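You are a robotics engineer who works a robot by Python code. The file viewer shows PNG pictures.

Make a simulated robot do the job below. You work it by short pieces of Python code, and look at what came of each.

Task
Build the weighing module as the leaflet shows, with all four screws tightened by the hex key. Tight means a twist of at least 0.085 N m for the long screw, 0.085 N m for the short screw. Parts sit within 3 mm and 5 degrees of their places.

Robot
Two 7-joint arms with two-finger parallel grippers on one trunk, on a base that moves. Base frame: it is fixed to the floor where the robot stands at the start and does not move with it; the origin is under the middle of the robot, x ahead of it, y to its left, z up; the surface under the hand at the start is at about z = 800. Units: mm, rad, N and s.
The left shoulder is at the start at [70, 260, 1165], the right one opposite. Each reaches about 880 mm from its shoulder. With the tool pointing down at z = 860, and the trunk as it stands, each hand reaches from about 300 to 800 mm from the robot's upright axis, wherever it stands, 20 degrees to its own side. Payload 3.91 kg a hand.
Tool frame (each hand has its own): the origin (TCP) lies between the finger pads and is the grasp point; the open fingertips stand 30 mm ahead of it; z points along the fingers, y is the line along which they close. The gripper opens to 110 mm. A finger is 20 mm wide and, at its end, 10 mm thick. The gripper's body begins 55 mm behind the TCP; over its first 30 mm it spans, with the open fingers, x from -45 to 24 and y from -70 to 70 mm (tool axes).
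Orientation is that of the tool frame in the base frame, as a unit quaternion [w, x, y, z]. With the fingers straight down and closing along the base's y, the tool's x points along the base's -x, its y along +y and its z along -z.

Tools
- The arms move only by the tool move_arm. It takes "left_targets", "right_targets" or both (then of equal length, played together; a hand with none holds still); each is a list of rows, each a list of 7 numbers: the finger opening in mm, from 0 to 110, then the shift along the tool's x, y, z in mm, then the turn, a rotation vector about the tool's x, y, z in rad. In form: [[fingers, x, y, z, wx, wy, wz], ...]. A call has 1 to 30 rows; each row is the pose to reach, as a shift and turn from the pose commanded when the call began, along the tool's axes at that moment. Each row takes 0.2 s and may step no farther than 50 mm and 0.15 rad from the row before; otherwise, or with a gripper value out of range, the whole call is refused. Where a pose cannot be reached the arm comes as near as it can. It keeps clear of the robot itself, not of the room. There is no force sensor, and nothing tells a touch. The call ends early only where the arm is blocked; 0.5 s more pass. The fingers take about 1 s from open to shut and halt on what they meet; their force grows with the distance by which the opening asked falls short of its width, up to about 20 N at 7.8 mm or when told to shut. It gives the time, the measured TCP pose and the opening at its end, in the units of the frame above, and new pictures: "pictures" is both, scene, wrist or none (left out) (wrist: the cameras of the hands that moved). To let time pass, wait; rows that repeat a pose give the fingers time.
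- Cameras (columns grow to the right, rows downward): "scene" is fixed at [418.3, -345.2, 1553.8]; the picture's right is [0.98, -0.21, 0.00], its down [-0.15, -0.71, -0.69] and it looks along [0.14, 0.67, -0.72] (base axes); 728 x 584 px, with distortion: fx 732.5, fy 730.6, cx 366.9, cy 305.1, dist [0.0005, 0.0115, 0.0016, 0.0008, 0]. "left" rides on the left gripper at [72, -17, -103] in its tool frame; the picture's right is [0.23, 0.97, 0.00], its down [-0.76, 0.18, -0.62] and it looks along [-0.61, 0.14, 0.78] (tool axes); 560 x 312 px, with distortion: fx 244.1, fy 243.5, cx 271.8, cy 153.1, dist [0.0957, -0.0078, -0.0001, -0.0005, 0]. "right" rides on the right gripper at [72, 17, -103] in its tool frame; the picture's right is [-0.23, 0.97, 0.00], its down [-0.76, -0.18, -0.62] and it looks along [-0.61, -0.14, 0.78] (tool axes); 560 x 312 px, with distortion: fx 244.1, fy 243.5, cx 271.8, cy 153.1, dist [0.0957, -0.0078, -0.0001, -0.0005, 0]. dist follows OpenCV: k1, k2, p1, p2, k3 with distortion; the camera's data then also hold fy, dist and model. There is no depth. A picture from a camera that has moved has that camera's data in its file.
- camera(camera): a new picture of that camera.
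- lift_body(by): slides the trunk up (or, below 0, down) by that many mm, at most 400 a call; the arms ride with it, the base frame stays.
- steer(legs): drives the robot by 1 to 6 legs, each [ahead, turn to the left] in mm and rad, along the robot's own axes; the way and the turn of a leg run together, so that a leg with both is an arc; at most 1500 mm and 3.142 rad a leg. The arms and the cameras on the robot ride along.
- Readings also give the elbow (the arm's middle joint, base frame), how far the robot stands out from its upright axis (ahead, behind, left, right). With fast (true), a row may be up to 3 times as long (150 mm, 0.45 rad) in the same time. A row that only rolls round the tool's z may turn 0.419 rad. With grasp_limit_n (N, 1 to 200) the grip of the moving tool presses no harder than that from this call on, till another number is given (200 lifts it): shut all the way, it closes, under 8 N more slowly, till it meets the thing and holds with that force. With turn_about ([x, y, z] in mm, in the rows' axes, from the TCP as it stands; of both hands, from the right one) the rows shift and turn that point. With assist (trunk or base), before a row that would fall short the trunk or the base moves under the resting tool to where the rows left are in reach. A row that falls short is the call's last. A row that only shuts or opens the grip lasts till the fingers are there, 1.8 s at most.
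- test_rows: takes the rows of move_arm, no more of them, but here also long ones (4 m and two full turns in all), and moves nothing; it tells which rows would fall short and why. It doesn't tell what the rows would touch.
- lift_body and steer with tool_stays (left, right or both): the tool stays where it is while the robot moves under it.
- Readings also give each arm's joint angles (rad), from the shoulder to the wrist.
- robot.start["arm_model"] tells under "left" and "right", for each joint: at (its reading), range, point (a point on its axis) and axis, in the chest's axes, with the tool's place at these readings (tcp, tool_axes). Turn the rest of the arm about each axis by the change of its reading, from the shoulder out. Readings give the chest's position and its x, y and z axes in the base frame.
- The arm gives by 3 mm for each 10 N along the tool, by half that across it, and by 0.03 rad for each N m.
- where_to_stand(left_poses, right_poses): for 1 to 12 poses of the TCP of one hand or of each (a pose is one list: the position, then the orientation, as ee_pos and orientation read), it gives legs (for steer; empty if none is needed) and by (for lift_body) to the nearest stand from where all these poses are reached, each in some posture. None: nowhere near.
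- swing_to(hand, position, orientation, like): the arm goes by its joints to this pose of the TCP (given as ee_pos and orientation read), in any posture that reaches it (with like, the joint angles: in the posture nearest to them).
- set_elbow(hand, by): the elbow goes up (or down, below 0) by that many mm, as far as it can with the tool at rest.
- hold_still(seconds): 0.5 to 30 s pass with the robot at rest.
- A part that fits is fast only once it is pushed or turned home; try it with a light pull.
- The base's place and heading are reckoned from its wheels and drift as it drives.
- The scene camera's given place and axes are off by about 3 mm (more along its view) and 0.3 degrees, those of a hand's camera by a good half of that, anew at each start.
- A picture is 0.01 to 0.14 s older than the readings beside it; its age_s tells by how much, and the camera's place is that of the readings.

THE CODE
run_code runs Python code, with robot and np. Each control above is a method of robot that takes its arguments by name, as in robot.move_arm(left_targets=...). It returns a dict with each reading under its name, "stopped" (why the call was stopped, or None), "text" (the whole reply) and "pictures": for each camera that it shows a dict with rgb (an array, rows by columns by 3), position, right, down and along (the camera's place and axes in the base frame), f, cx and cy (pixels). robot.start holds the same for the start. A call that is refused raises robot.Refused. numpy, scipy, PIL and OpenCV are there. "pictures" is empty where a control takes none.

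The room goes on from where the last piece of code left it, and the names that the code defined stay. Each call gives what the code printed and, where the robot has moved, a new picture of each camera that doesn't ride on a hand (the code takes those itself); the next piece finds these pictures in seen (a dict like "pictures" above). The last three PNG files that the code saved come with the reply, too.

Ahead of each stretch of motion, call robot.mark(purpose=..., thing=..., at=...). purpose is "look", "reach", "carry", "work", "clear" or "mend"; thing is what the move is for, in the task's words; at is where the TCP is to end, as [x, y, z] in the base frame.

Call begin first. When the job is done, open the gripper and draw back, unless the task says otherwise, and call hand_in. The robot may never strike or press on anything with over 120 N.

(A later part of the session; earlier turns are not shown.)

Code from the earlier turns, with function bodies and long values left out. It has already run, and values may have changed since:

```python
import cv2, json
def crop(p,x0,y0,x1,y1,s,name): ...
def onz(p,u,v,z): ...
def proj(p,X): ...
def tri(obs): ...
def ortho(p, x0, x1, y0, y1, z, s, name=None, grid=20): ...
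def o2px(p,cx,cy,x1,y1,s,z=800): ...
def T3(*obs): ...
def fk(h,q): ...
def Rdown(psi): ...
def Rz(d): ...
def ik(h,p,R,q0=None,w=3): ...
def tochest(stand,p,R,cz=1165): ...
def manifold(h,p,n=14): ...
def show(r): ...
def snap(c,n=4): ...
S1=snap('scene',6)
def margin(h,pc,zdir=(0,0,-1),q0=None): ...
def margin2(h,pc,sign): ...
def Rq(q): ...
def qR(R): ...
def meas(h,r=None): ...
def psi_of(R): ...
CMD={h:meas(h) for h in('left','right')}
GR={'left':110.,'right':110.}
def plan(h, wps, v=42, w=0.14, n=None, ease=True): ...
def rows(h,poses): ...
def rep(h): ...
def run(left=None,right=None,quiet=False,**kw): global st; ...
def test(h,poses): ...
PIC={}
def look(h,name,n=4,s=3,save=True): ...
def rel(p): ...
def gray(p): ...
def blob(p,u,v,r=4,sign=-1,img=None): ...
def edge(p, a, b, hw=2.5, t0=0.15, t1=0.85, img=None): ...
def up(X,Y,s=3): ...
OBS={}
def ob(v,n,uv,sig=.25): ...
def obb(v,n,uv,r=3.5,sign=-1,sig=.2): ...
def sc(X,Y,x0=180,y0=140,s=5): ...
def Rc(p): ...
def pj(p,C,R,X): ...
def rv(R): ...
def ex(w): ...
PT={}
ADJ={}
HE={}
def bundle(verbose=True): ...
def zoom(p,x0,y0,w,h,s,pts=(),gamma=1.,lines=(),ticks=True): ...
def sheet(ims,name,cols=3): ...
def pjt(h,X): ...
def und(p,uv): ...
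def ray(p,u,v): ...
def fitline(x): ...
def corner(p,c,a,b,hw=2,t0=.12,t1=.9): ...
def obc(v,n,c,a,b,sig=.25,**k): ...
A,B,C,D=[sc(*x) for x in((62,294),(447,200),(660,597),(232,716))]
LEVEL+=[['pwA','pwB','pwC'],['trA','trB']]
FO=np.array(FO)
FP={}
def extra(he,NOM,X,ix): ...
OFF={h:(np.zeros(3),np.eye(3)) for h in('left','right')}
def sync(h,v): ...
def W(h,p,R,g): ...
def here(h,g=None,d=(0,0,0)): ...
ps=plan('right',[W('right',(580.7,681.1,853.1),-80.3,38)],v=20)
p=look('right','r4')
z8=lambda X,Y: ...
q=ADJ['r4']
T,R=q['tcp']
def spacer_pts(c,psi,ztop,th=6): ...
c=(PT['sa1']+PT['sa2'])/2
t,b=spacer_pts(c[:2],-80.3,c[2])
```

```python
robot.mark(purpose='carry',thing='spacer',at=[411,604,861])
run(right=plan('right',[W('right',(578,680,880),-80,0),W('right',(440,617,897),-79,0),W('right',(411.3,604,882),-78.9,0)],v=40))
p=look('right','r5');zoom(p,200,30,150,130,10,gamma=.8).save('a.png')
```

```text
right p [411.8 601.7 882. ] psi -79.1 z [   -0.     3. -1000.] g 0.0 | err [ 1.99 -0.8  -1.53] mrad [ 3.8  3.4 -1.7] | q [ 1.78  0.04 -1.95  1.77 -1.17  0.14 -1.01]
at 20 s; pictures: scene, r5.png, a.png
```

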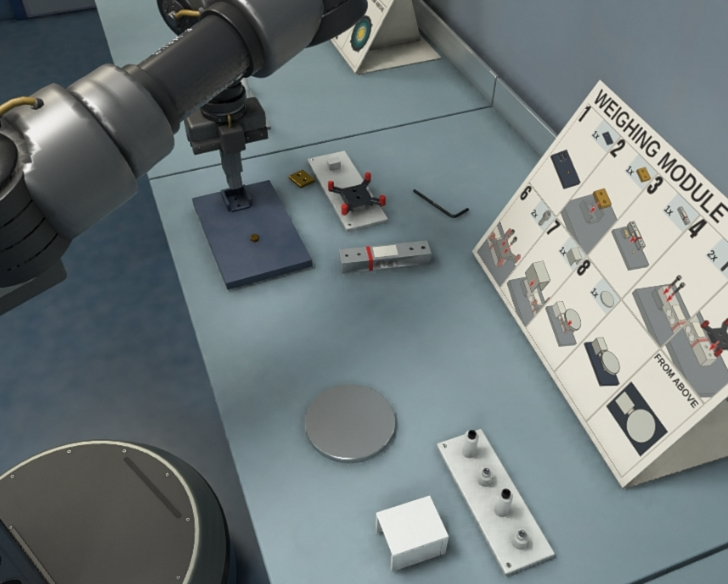

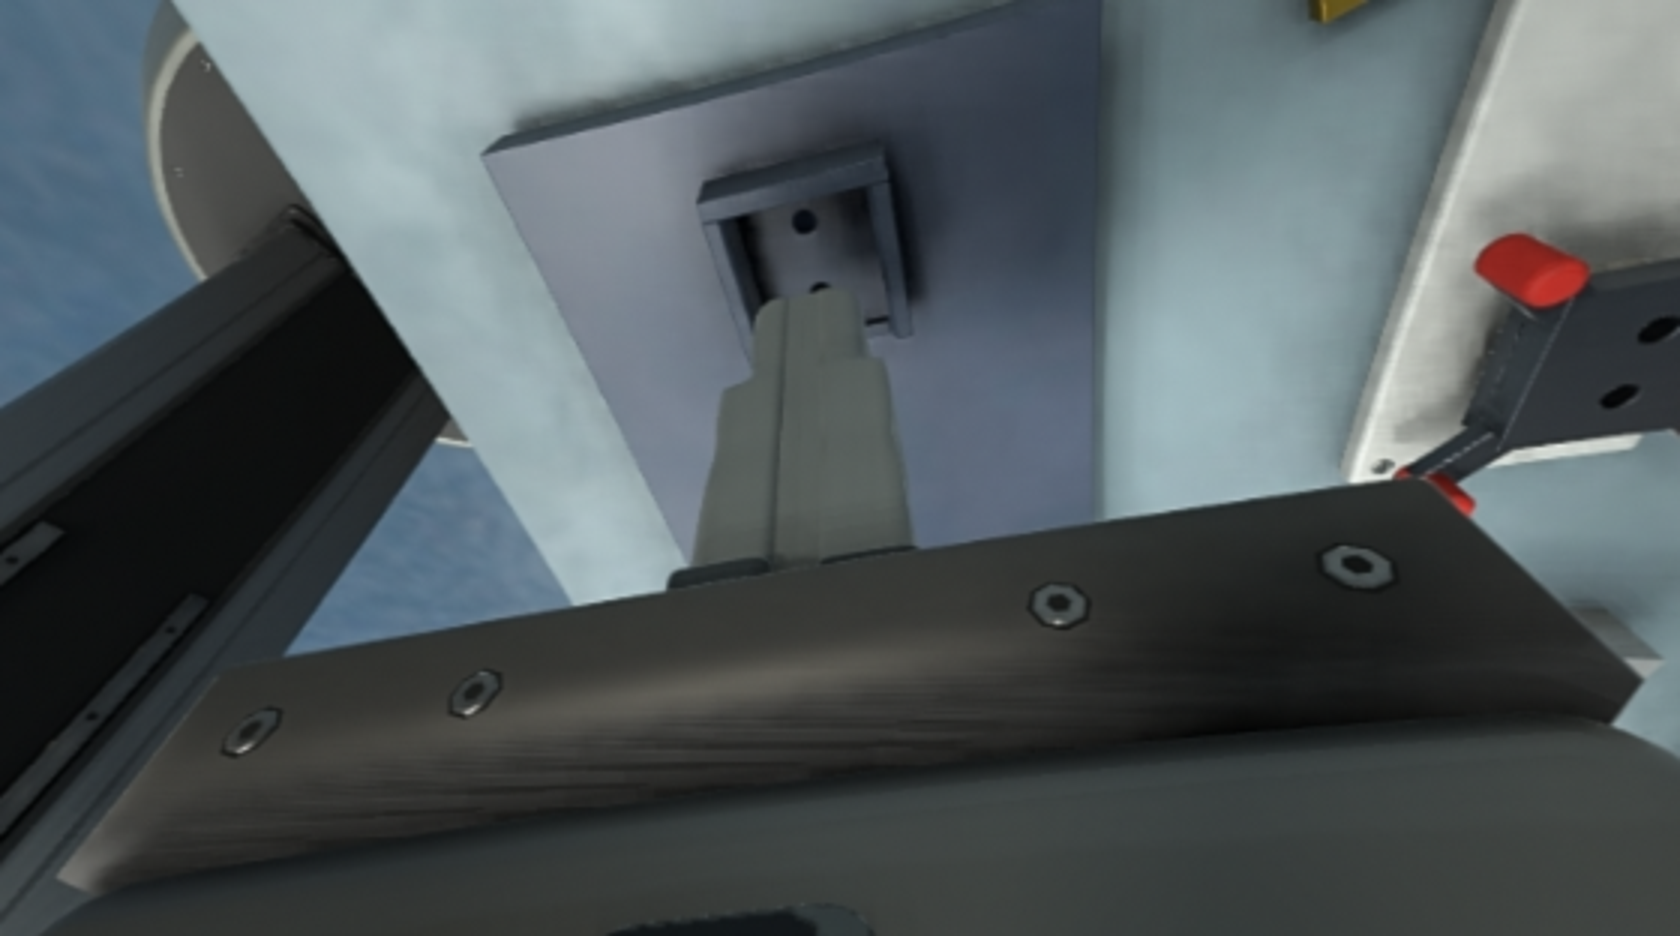

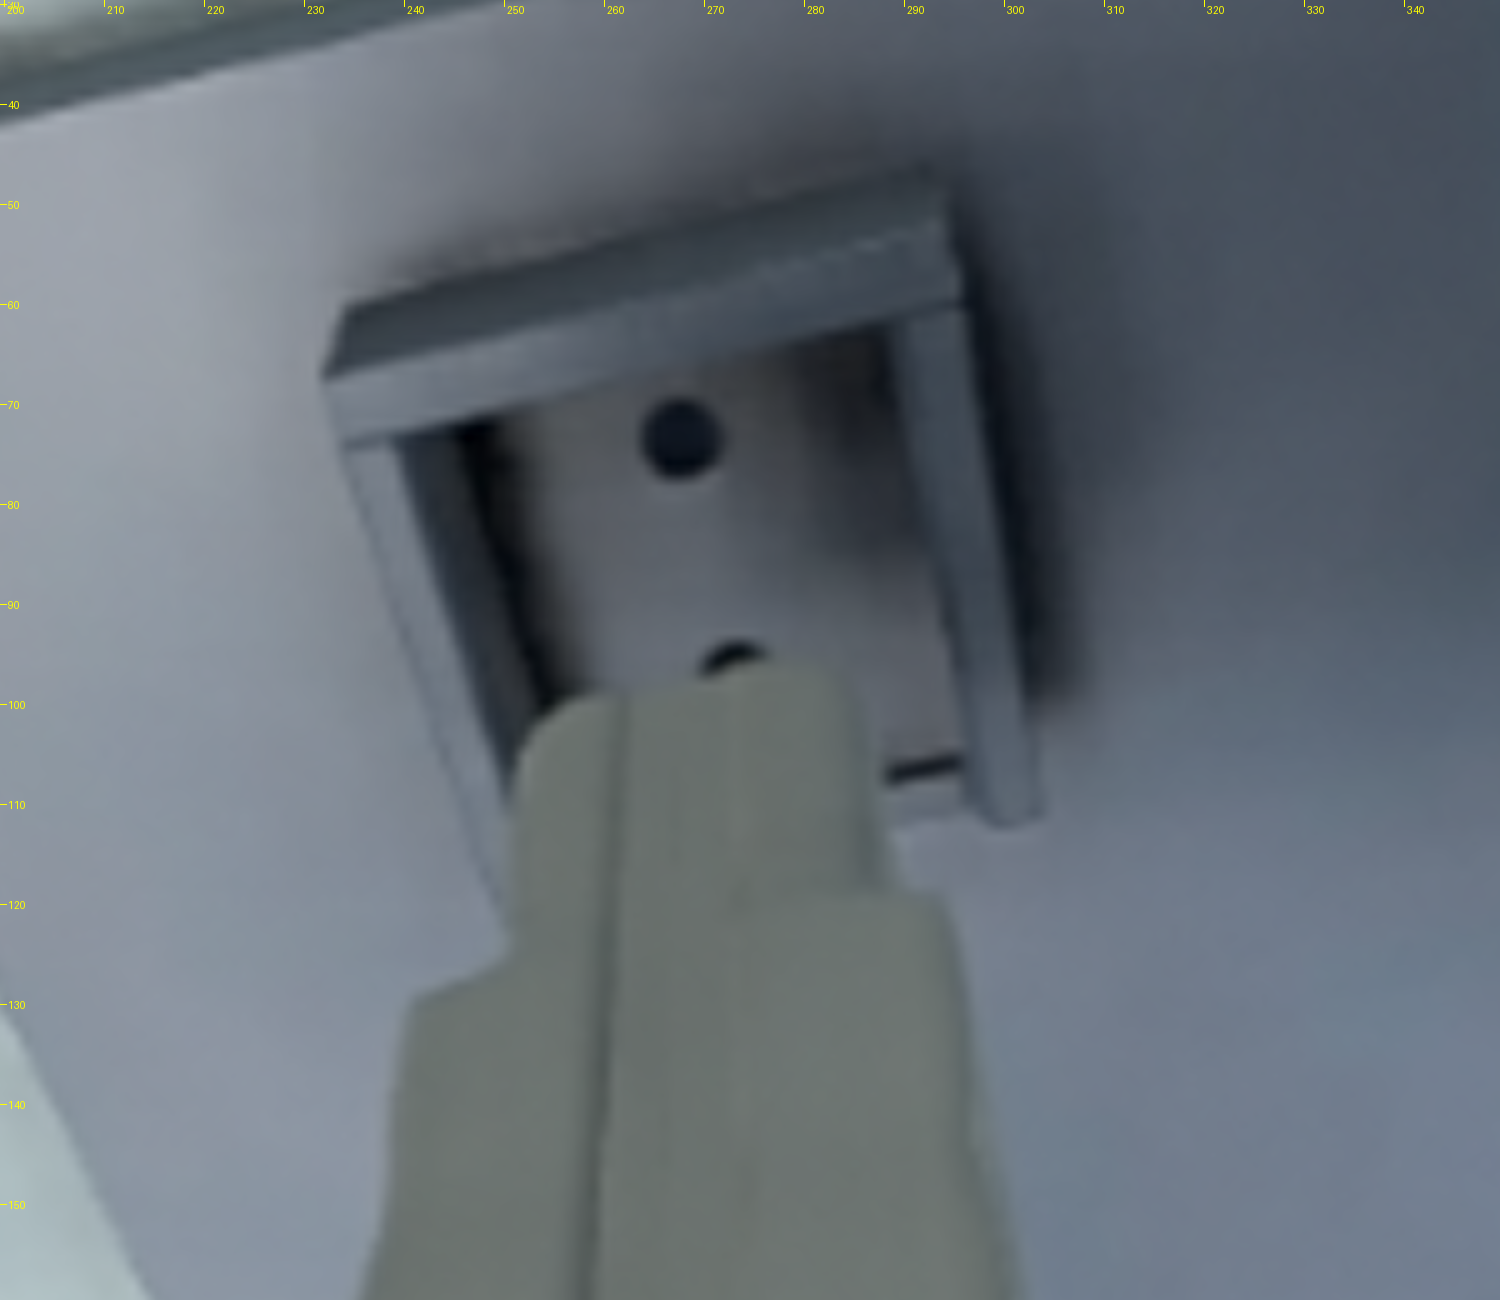

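```python
obc('r5','plA',up(482,156),up(800,76),up(640,460));obb('r5','pk1',(267.7,73.4),5.5)
ob('r5','pwA',(231.7,67.5),.4);ob('r5','pbA',(234,60),.4);ob('r5','pwB',(294.4,51.2),.5);ob('r5','pwC',(303.8,111.3),.4);ob('r5','pbB',(292.8,45.6),.6)
obb('r5','sp1',up(1659,329),7.5,sig=.4);obb('r5','sp2',up(1619,396),7,sig=.4)
bundle();sync('right','r5');print(ADJ['r5']['tcp'][0],psi_of(ADJ['r5']['tcp'][1]))
def scene_now(n=4):
    p=snap('scene',n);q=ADJ['s1'];p.update({k:q[k] for k in('position','right','down','along')});return p
s=scene_now()
zoom(s,275,140,80,60,16).save('a.png')
ortho(s,470,560,630,730,806.5,9,'b.png',10)
zoom(ADJ['r5'],420,0,60,30,16).save('c.png')
```

```text
r5 plA [-1.37 -0.27]
s1 dC [ 5.7   7.49 -4.05] mrad [-4.19 -6.5   8.95] rms 0.23 worst sa1 0.76
r1 dC [-1.17  0.69 -1.29] mrad [ 2.11 -1.53  0.91] rms 0.23 worst sa1 0.83
r2 dC [ 1.24 -0.3  -1.06] mrad [-3.13 -1.57  0.56] rms 0.25 worst pwC 0.73
l0 dC [-2.5   0.65 -1.38] mrad [-0.17  1.78  9.86] rms 0.10 worst stop 0.18
r0 dC [ 0.95  1.16 -1.26] mrad [ 0.9  -1.15 10.16] rms 0.05 worst rk2 0.10
r3 dC [ 0.45  0.18 -1.63] mrad [-2.33 -1.77  1.27] rms 0.20 worst sa2 0.48
r4 dC [ 0.58  0.91 -0.68] mrad [-1.95  0.53  1.15] rms 0.23 worst pbB 0.47
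r5 dC [-0.27 -0.66 -1.69] mrad [-0.94  0.41  0.8 ] rms 0.20 worst pwB 0.46
cost 106.70031250060703 dof 185 he [-0.46  0.16  1.23  0.31  0.34 -0.17 -0.07  0.41  1.28 -0.55  0.31 -0.15] HE right [  71.9    16.88 -102.42] ep [ 2.22  2.05 -2.61]
off [ 2.1  -0.55 -1.13] [ 2.02  2.79 -0.98]
[411.91 601.95 882.41] -79.0842426423891
at 20 s; pictures: a.png, b.png, c.png
```

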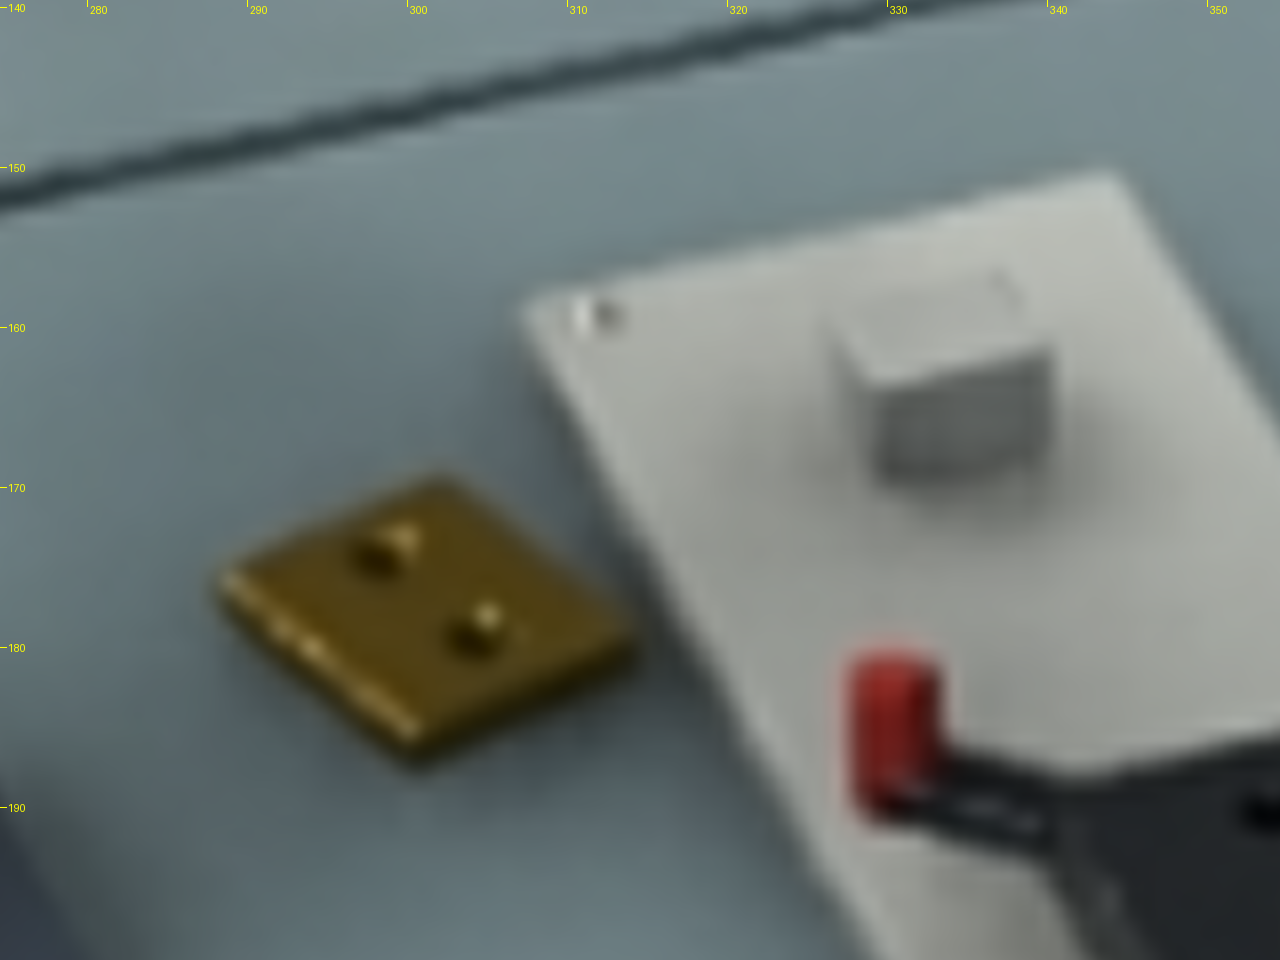

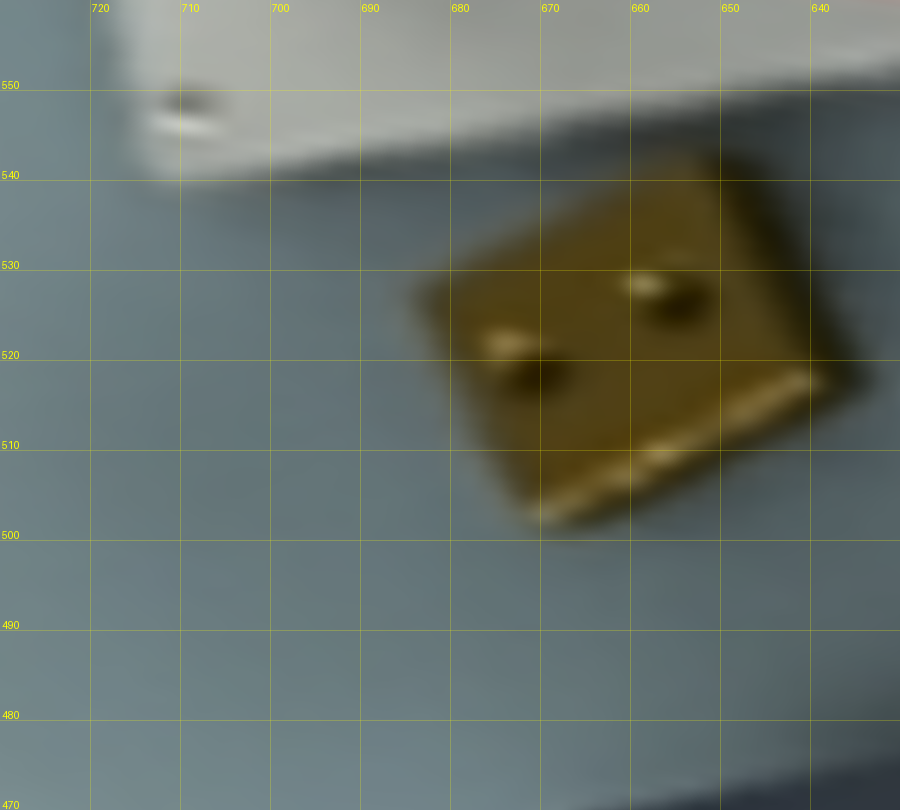

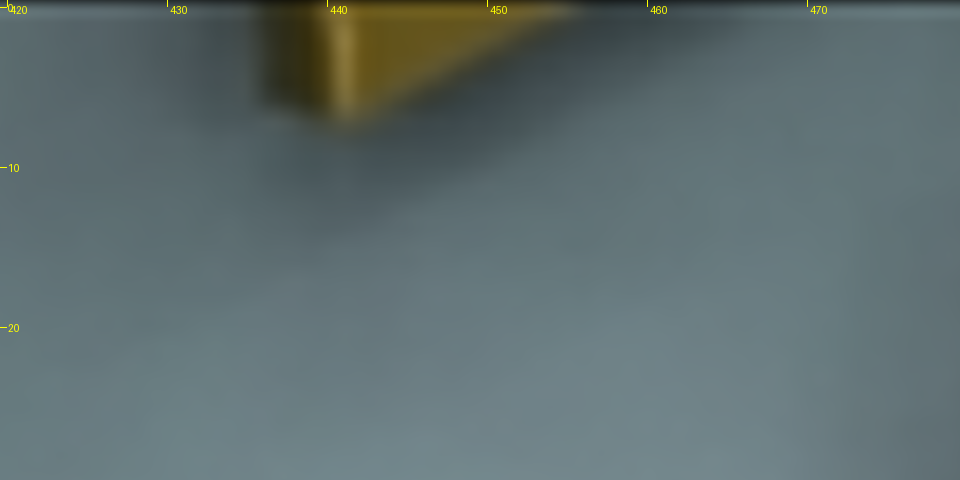

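```python
robot.mark(purpose='mend',thing='spacer',at=[523,663,831])
ps=plan('right',[W('right',(470,635,900),-118,35),W('right',(522,663,872),-156,50)])
test('right',ps)
run(right=ps)
p=look('right','r6');zoom(p,210,30,130,110,12,gamma=.8).save('a.png')
```

```text
every row is in reach
right p [521.3 665.3 872.5] psi -156.0 z [   -1.    -6. -1000.] g 50.2 | err [ 1.4   1.75 -0.63] mrad [-4.3  3.5 -0.8] | q [ 1.7  -0.04 -1.98  1.15 -1.24  0.28 -0.18]
at 23 s; pictures: scene, r6.png, a.png
```

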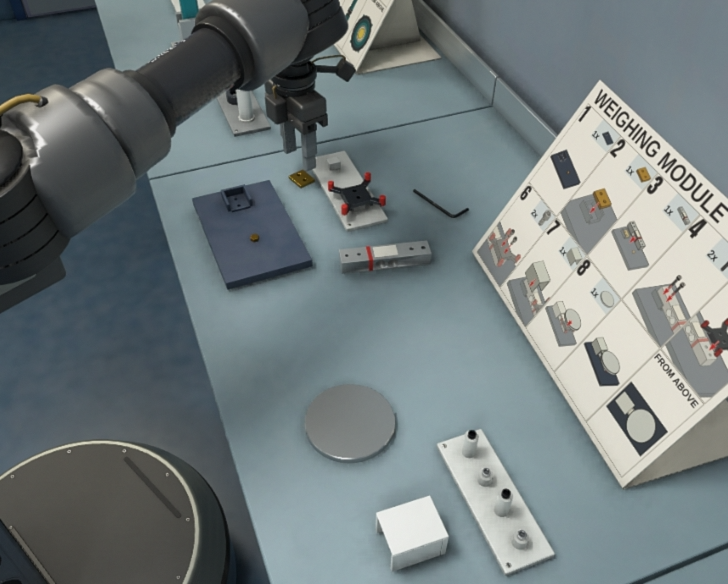

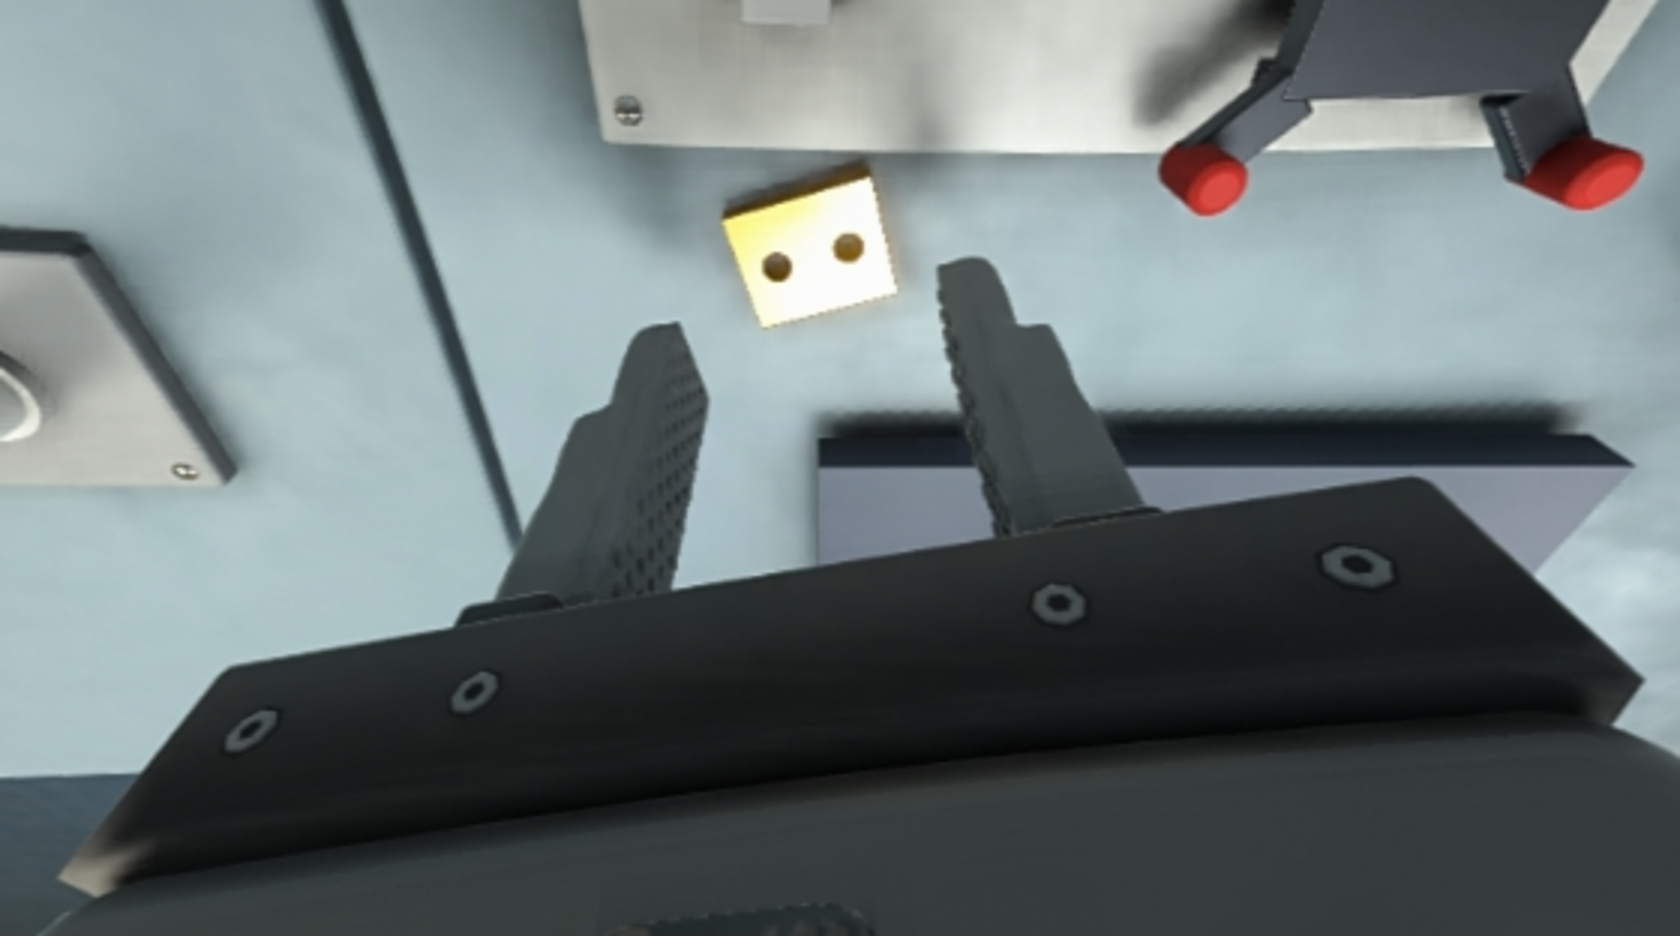

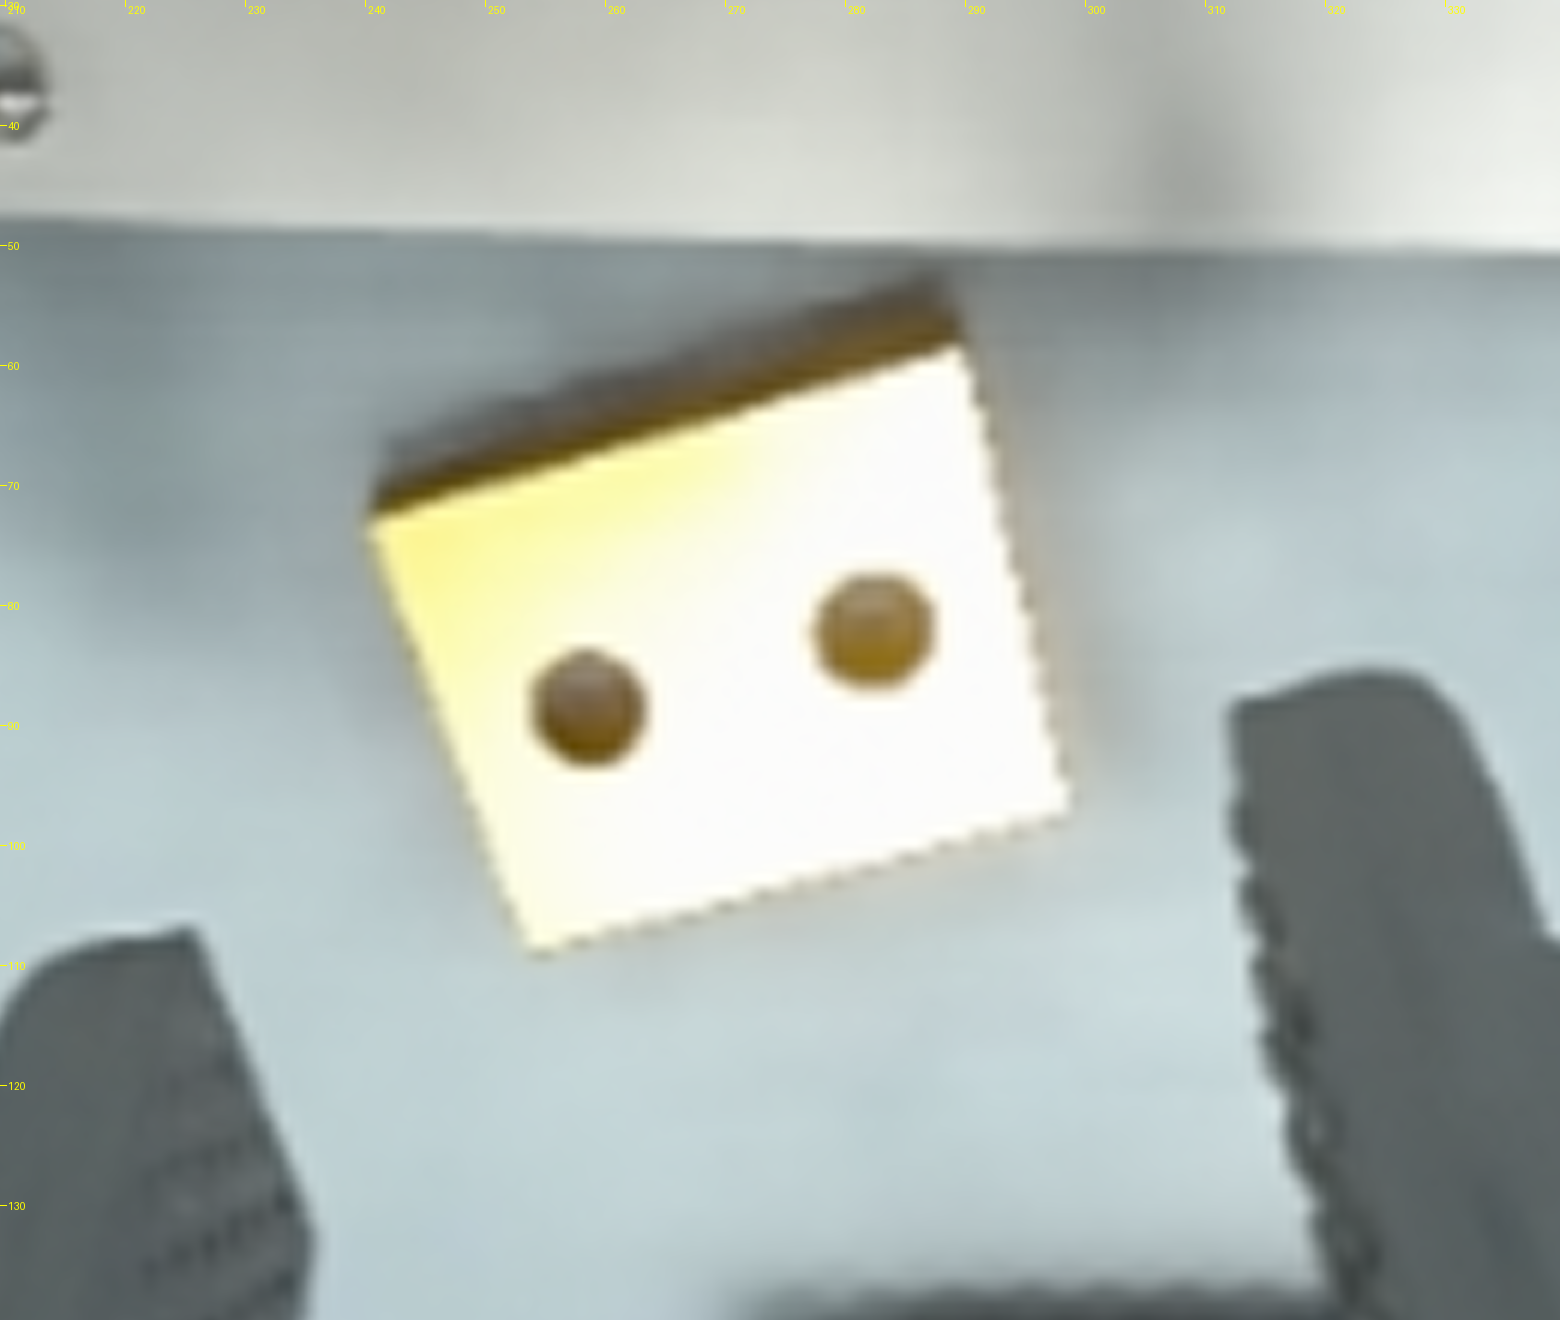

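```python
obc('r6','trA',up(604,141),up(1100,152),up(582,10));obc('r6','plB',up(818,466),up(960,465),up(818,560));obc('r6','plC',up(1635,465),up(1150,465),up(1545,565))
PIC['s2']=s;PIC['s2']={**s,**{k:S1[k] for k in('position','right','down','along')}}
obb('r6','sb1',(258.6,88.6),6.5);obb('r6','sb2',(282.3,82.1),6.5)
ob('s1','sb1',(298.6,174.1),.5);ob('s1','sb2',(304.4,179.1),.5);LEVEL.append(['sb1','sb2'])
bundle();sync('right','r6');q=ADJ['r6'];print(q['tcp'][0],psi_of(q['tcp'][1]),PT['sb1'],PT['sb2'],np.linalg.norm(PT['sb1']-PT['sb2']))
cs=[(240,73),(289.8,58.3),(298.8,97),(253.7,109.3)]
cs=[corner(q,cs[i],cs[i-1],cs[(i+1)%4]) for i in range(4)]
for z in (805,806,807):
    X=np.array([onz(q,*c,z) for c in cs]);hs=[onz(q,*OBS['r6'][n][0],z) for n in('sb1','sb2')]
    print(z,np.linalg.norm(X-np.roll(X,1,0),axis=1),X.mean(0),np.linalg.norm(hs[0]-hs[1]),np.degrees(np.arctan2(*(X[1]+X[2]-X[0]-X[3])[1::-1])))
for v,cs in(('r3',[(244.8,66.5),(287,56),(296,103.5),(258.5,111.5)]),):
    qq=ADJ[v];cs=[corner(qq,cs[i],cs[i-1],cs[(i+1)%4],hw=1.2) for i in range(4)]
    X=np.array([onz(qq,*c,PT['sa1'][2]) for c in cs]);print(v,np.linalg.norm(X-np.roll(X,1,0),axis=1))
sheet([zoom(S1,315,143,40,32,20,gamma=.6),zoom(s,280,162,40,32,20,gamma=.6),zoom(PIC['r2'],330,98,40,32,20,gamma=.7),zoom(PIC['r1'],228,116,40,32,20,gamma=.7)],'a.png',2)
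```

```text
r6 trA [-0.27  0.39]
r6 plB [0.57 0.39]
r6 plC [0.17 0.27]
s1 dC [ 5.25  8.52 -4.45] mrad [-4.25 -6.97  8.89] rms 0.23 worst sa1 0.76
r1 dC [-1.09  0.6  -1.22] mrad [ 2.45 -1.39  0.96] rms 0.24 worst sa1 0.80
r2 dC [ 1.18 -0.4  -0.89] mrad [-2.69 -1.79  0.54] rms 0.24 worst pwC 0.72
l0 dC [-2.46  0.89 -1.46] mrad [-0.32  1.73  9.9 ] rms 0.10 worst stop 0.19
r0 dC [ 0.98  1.37 -1.2 ] mrad [ 1.17 -1.06 10.51] rms 0.05 worst rk2 0.10
r3 dC [ 0.18  0.12 -1.57] mrad [-2.25 -1.86  1.62] rms 0.20 worst sa2 0.48
r4 dC [ 0.3   0.83 -0.58] mrad [-1.86  0.4   1.55] rms 0.24 worst pbA 0.48
r5 dC [-0.35 -0.69 -1.61] mrad [-0.86  0.03  0.99] rms 0.20 worst pwB 0.46
r6 dC [-0.3   0.4  -1.55] mrad [-1.11  2.7   0.74] rms 0.18 worst plB 0.45
cost 118.14694028335583 dof 201 he [-0.52  0.06  1.31  0.31  0.29 -0.18 -0.09  0.14  1.24 -0.57  0.39 -0.13] HE right [  71.89   16.84 -102.52] ep [ 2.23  1.76 -2.66]
off [ 1.97  1.23 -0.69] [-3.26  1.81 -0.73]
[521.87 664.78 872.44] -155.98549709568638 [518.97 673.44 805.5 ] [527.   657.44 805.49] 17.89877716614758
805 [28.83 35.5  28.98 35.29] [522.8  665.36 805.  ] 17.96236395992511 -63.241010728036585
806 [28.66 35.3  28.81 35.08] [523.22 665.44 806.  ] 17.85667500846885 -63.24101072803643
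807 [28.49 35.09 28.64 34.88] [523.64 665.53 807.  ] 17.750986057012593 -63.24101072803665
r3 [35.91 29.52 35.9  30.35]
at 23 s; pictures: a.png
```

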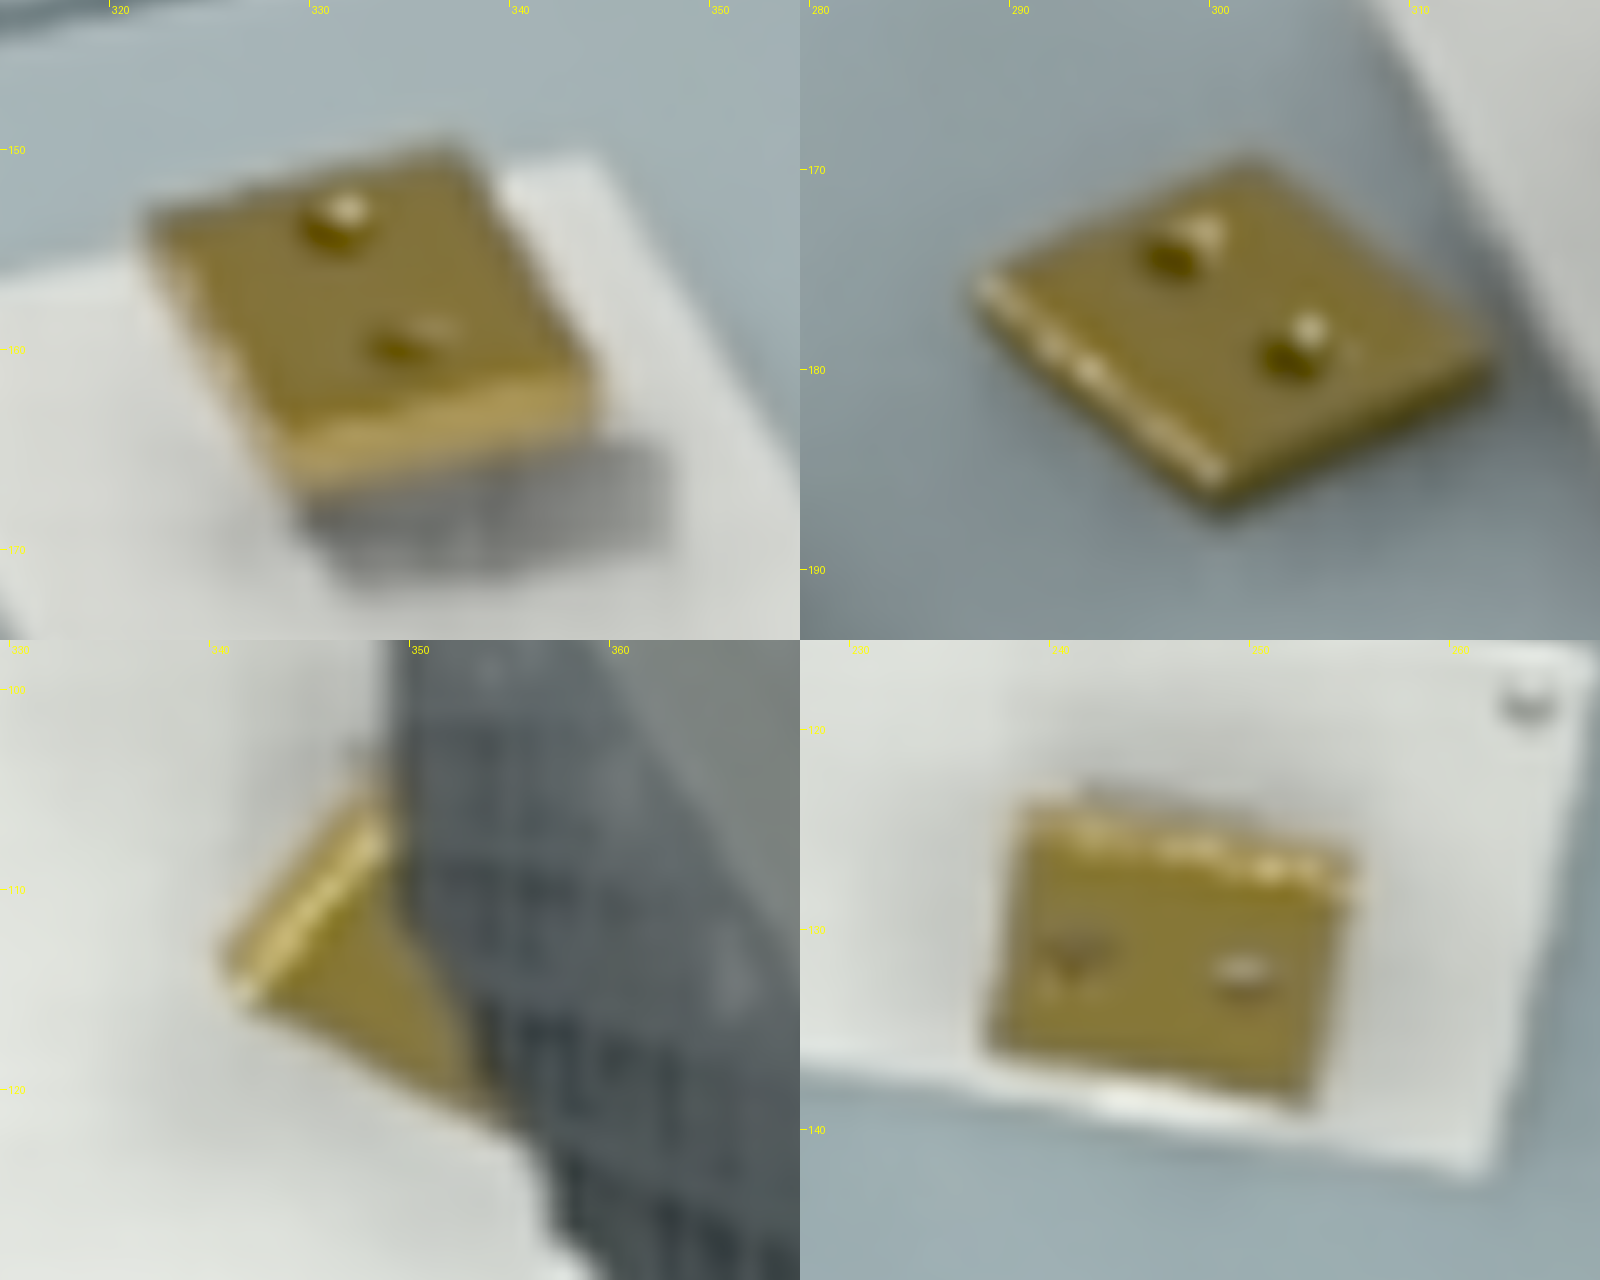

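```python
ps=plan('right',[W('right',(523.0,665.4,829.9),-153.3,44)],v=20)
run(right=ps+[(ps[-1][0],ps[-1][1],0)],grasp_limit_n=200)
p=look('right','r7',save=False)
run(right=plan('right',[here('right',d=(0,0,10))],v=5))
p2=look('right','r8',save=False)
sheet([zoom(x,215,70,120,90,8,gamma=.9) for x in(p,p2)],'a.png',2)
```

```text
right p [523.8 664.4 830.3] psi -153.4 z [    0.     0. -1000.] g 35.4 | err [ 2.77  0.23 -0.29] mrad [-3.3  1.8 -2.5] | q [ 1.62 -0.06 -2.03  1.1  -1.18  0.25 -0.24]
right p [521.5 665.6 840.6] psi -153.4 z [    0.    -2. -1000.] g 35.4 | err [0.47 1.43 0.01] mrad [-5.2  1.4 -2.5] | q [ 1.64 -0.06 -2.01  1.11 -1.19  0.26 -0.24]
at 26 s; pictures: scene, a.png
```

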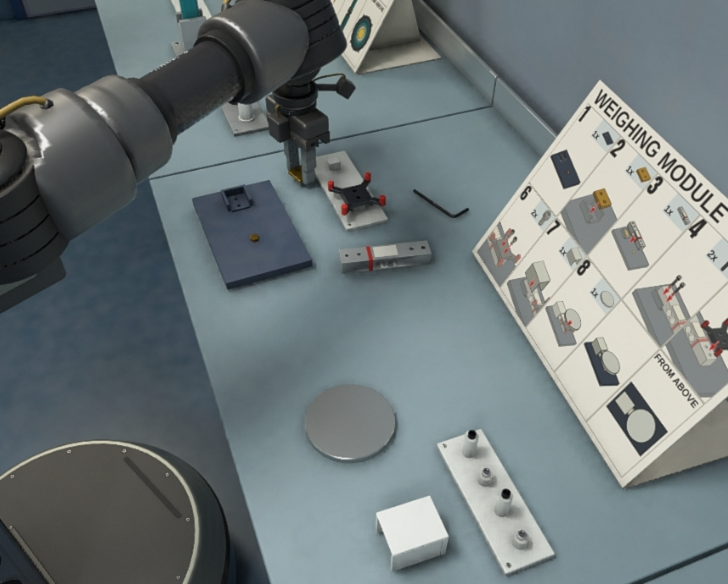

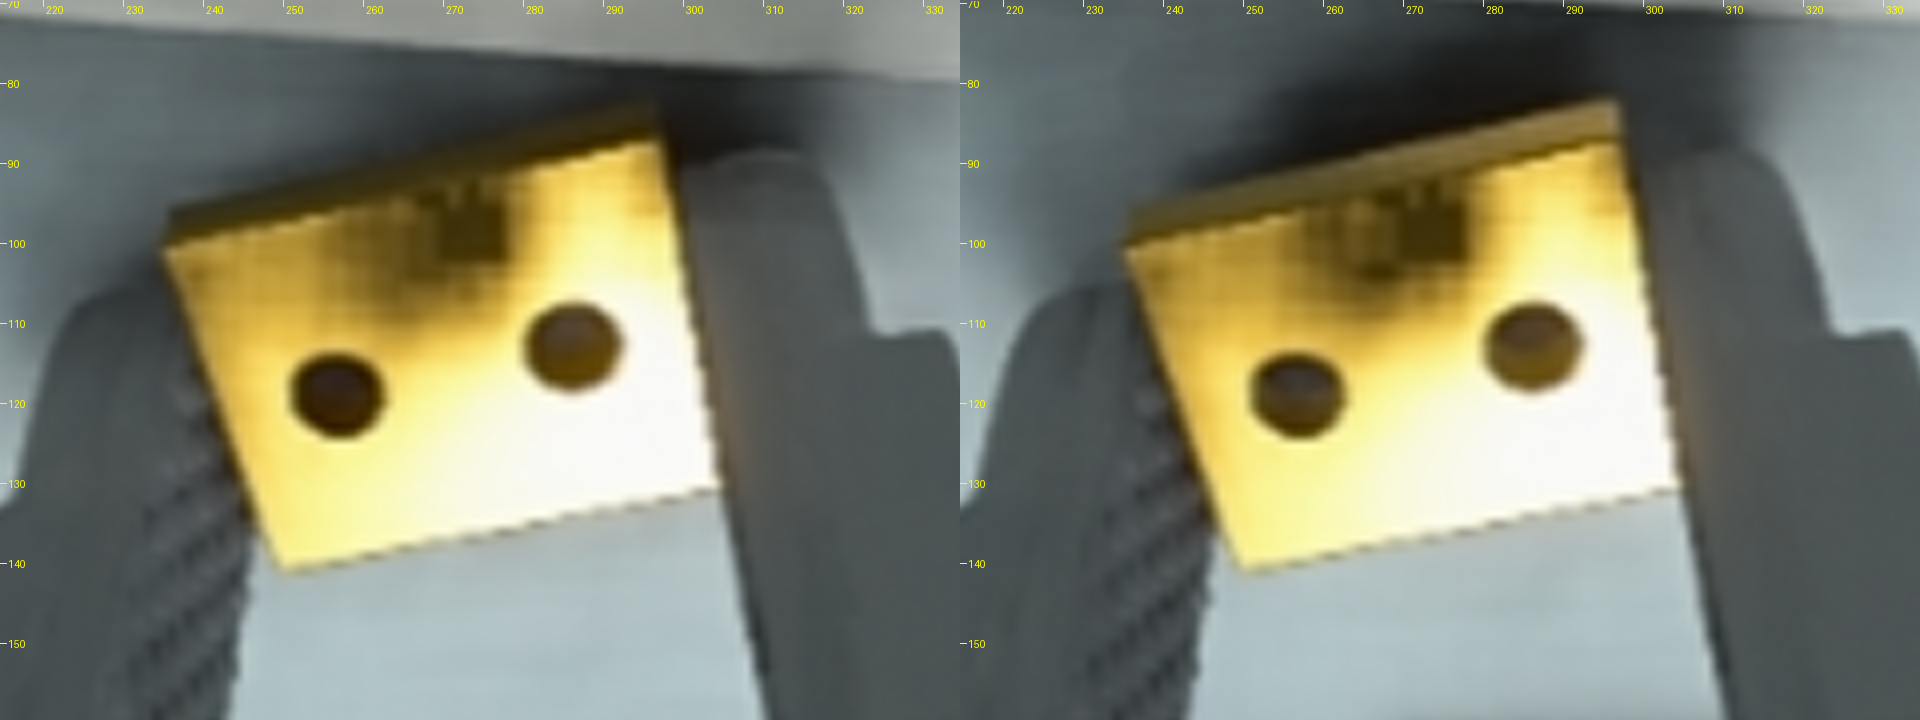

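```python
for v in('r7','r8'): print(blob(PIC[v],256.4,118.7,8),blob(PIC[v],285.7,112.6,8))
def toolcam(h,p):
    q=dict(p);C,R=HE[h];q.update(position=C,right=R[:,0],down=R[:,1],along=R[:,2]);return q
tq=toolcam('right',PIC['r8'])
for z in(23.5,24,24.5,25):
    a,b=[onz(tq,*blob(PIC['r8'],*u,8),z) for u in((256.4,118.7),(285.7,112.6))];print(z,(a+b)/2,b-a)
robot.mark(purpose='carry',thing='spacer',at=[411,604,861])
run(right=plan('right',[W('right',(515,661,872),-155,0),W('right',(430,613,884),-166,0),W('right',(411.3,603.8,875),-168.9,0)],v=30))
p=look('right','r9');zoom(p,200,45,150,120,10,gamma=.8).save('a.png')
```

```text
[256.73 118.81] [286.01 112.83]
[256.74 118.77] [286.02 112.81]
23.5 [ 1.28  0.2  23.5 ] [-0.01 17.65  0.  ]
24 [ 1.    0.14 24.  ] [-0.01 17.72  0.  ]
24.5 [ 0.72  0.07 24.5 ] [-0.01 17.79  0.  ]
25 [ 0.44  0.   25.  ] [-0.01 17.86  0.  ]
right p [409.2 601.1 875.3] psi -168.7 z [   -4.    -0. -1000.] g 35.4 | err [-0.13 -1.47 -0.39] mrad [-3.7  5.8  1.9] | q [ 1.76  0.04 -1.93  1.76 -1.19  0.12  0.55]
at 28 s; pictures: scene, r9.png, a.png
```

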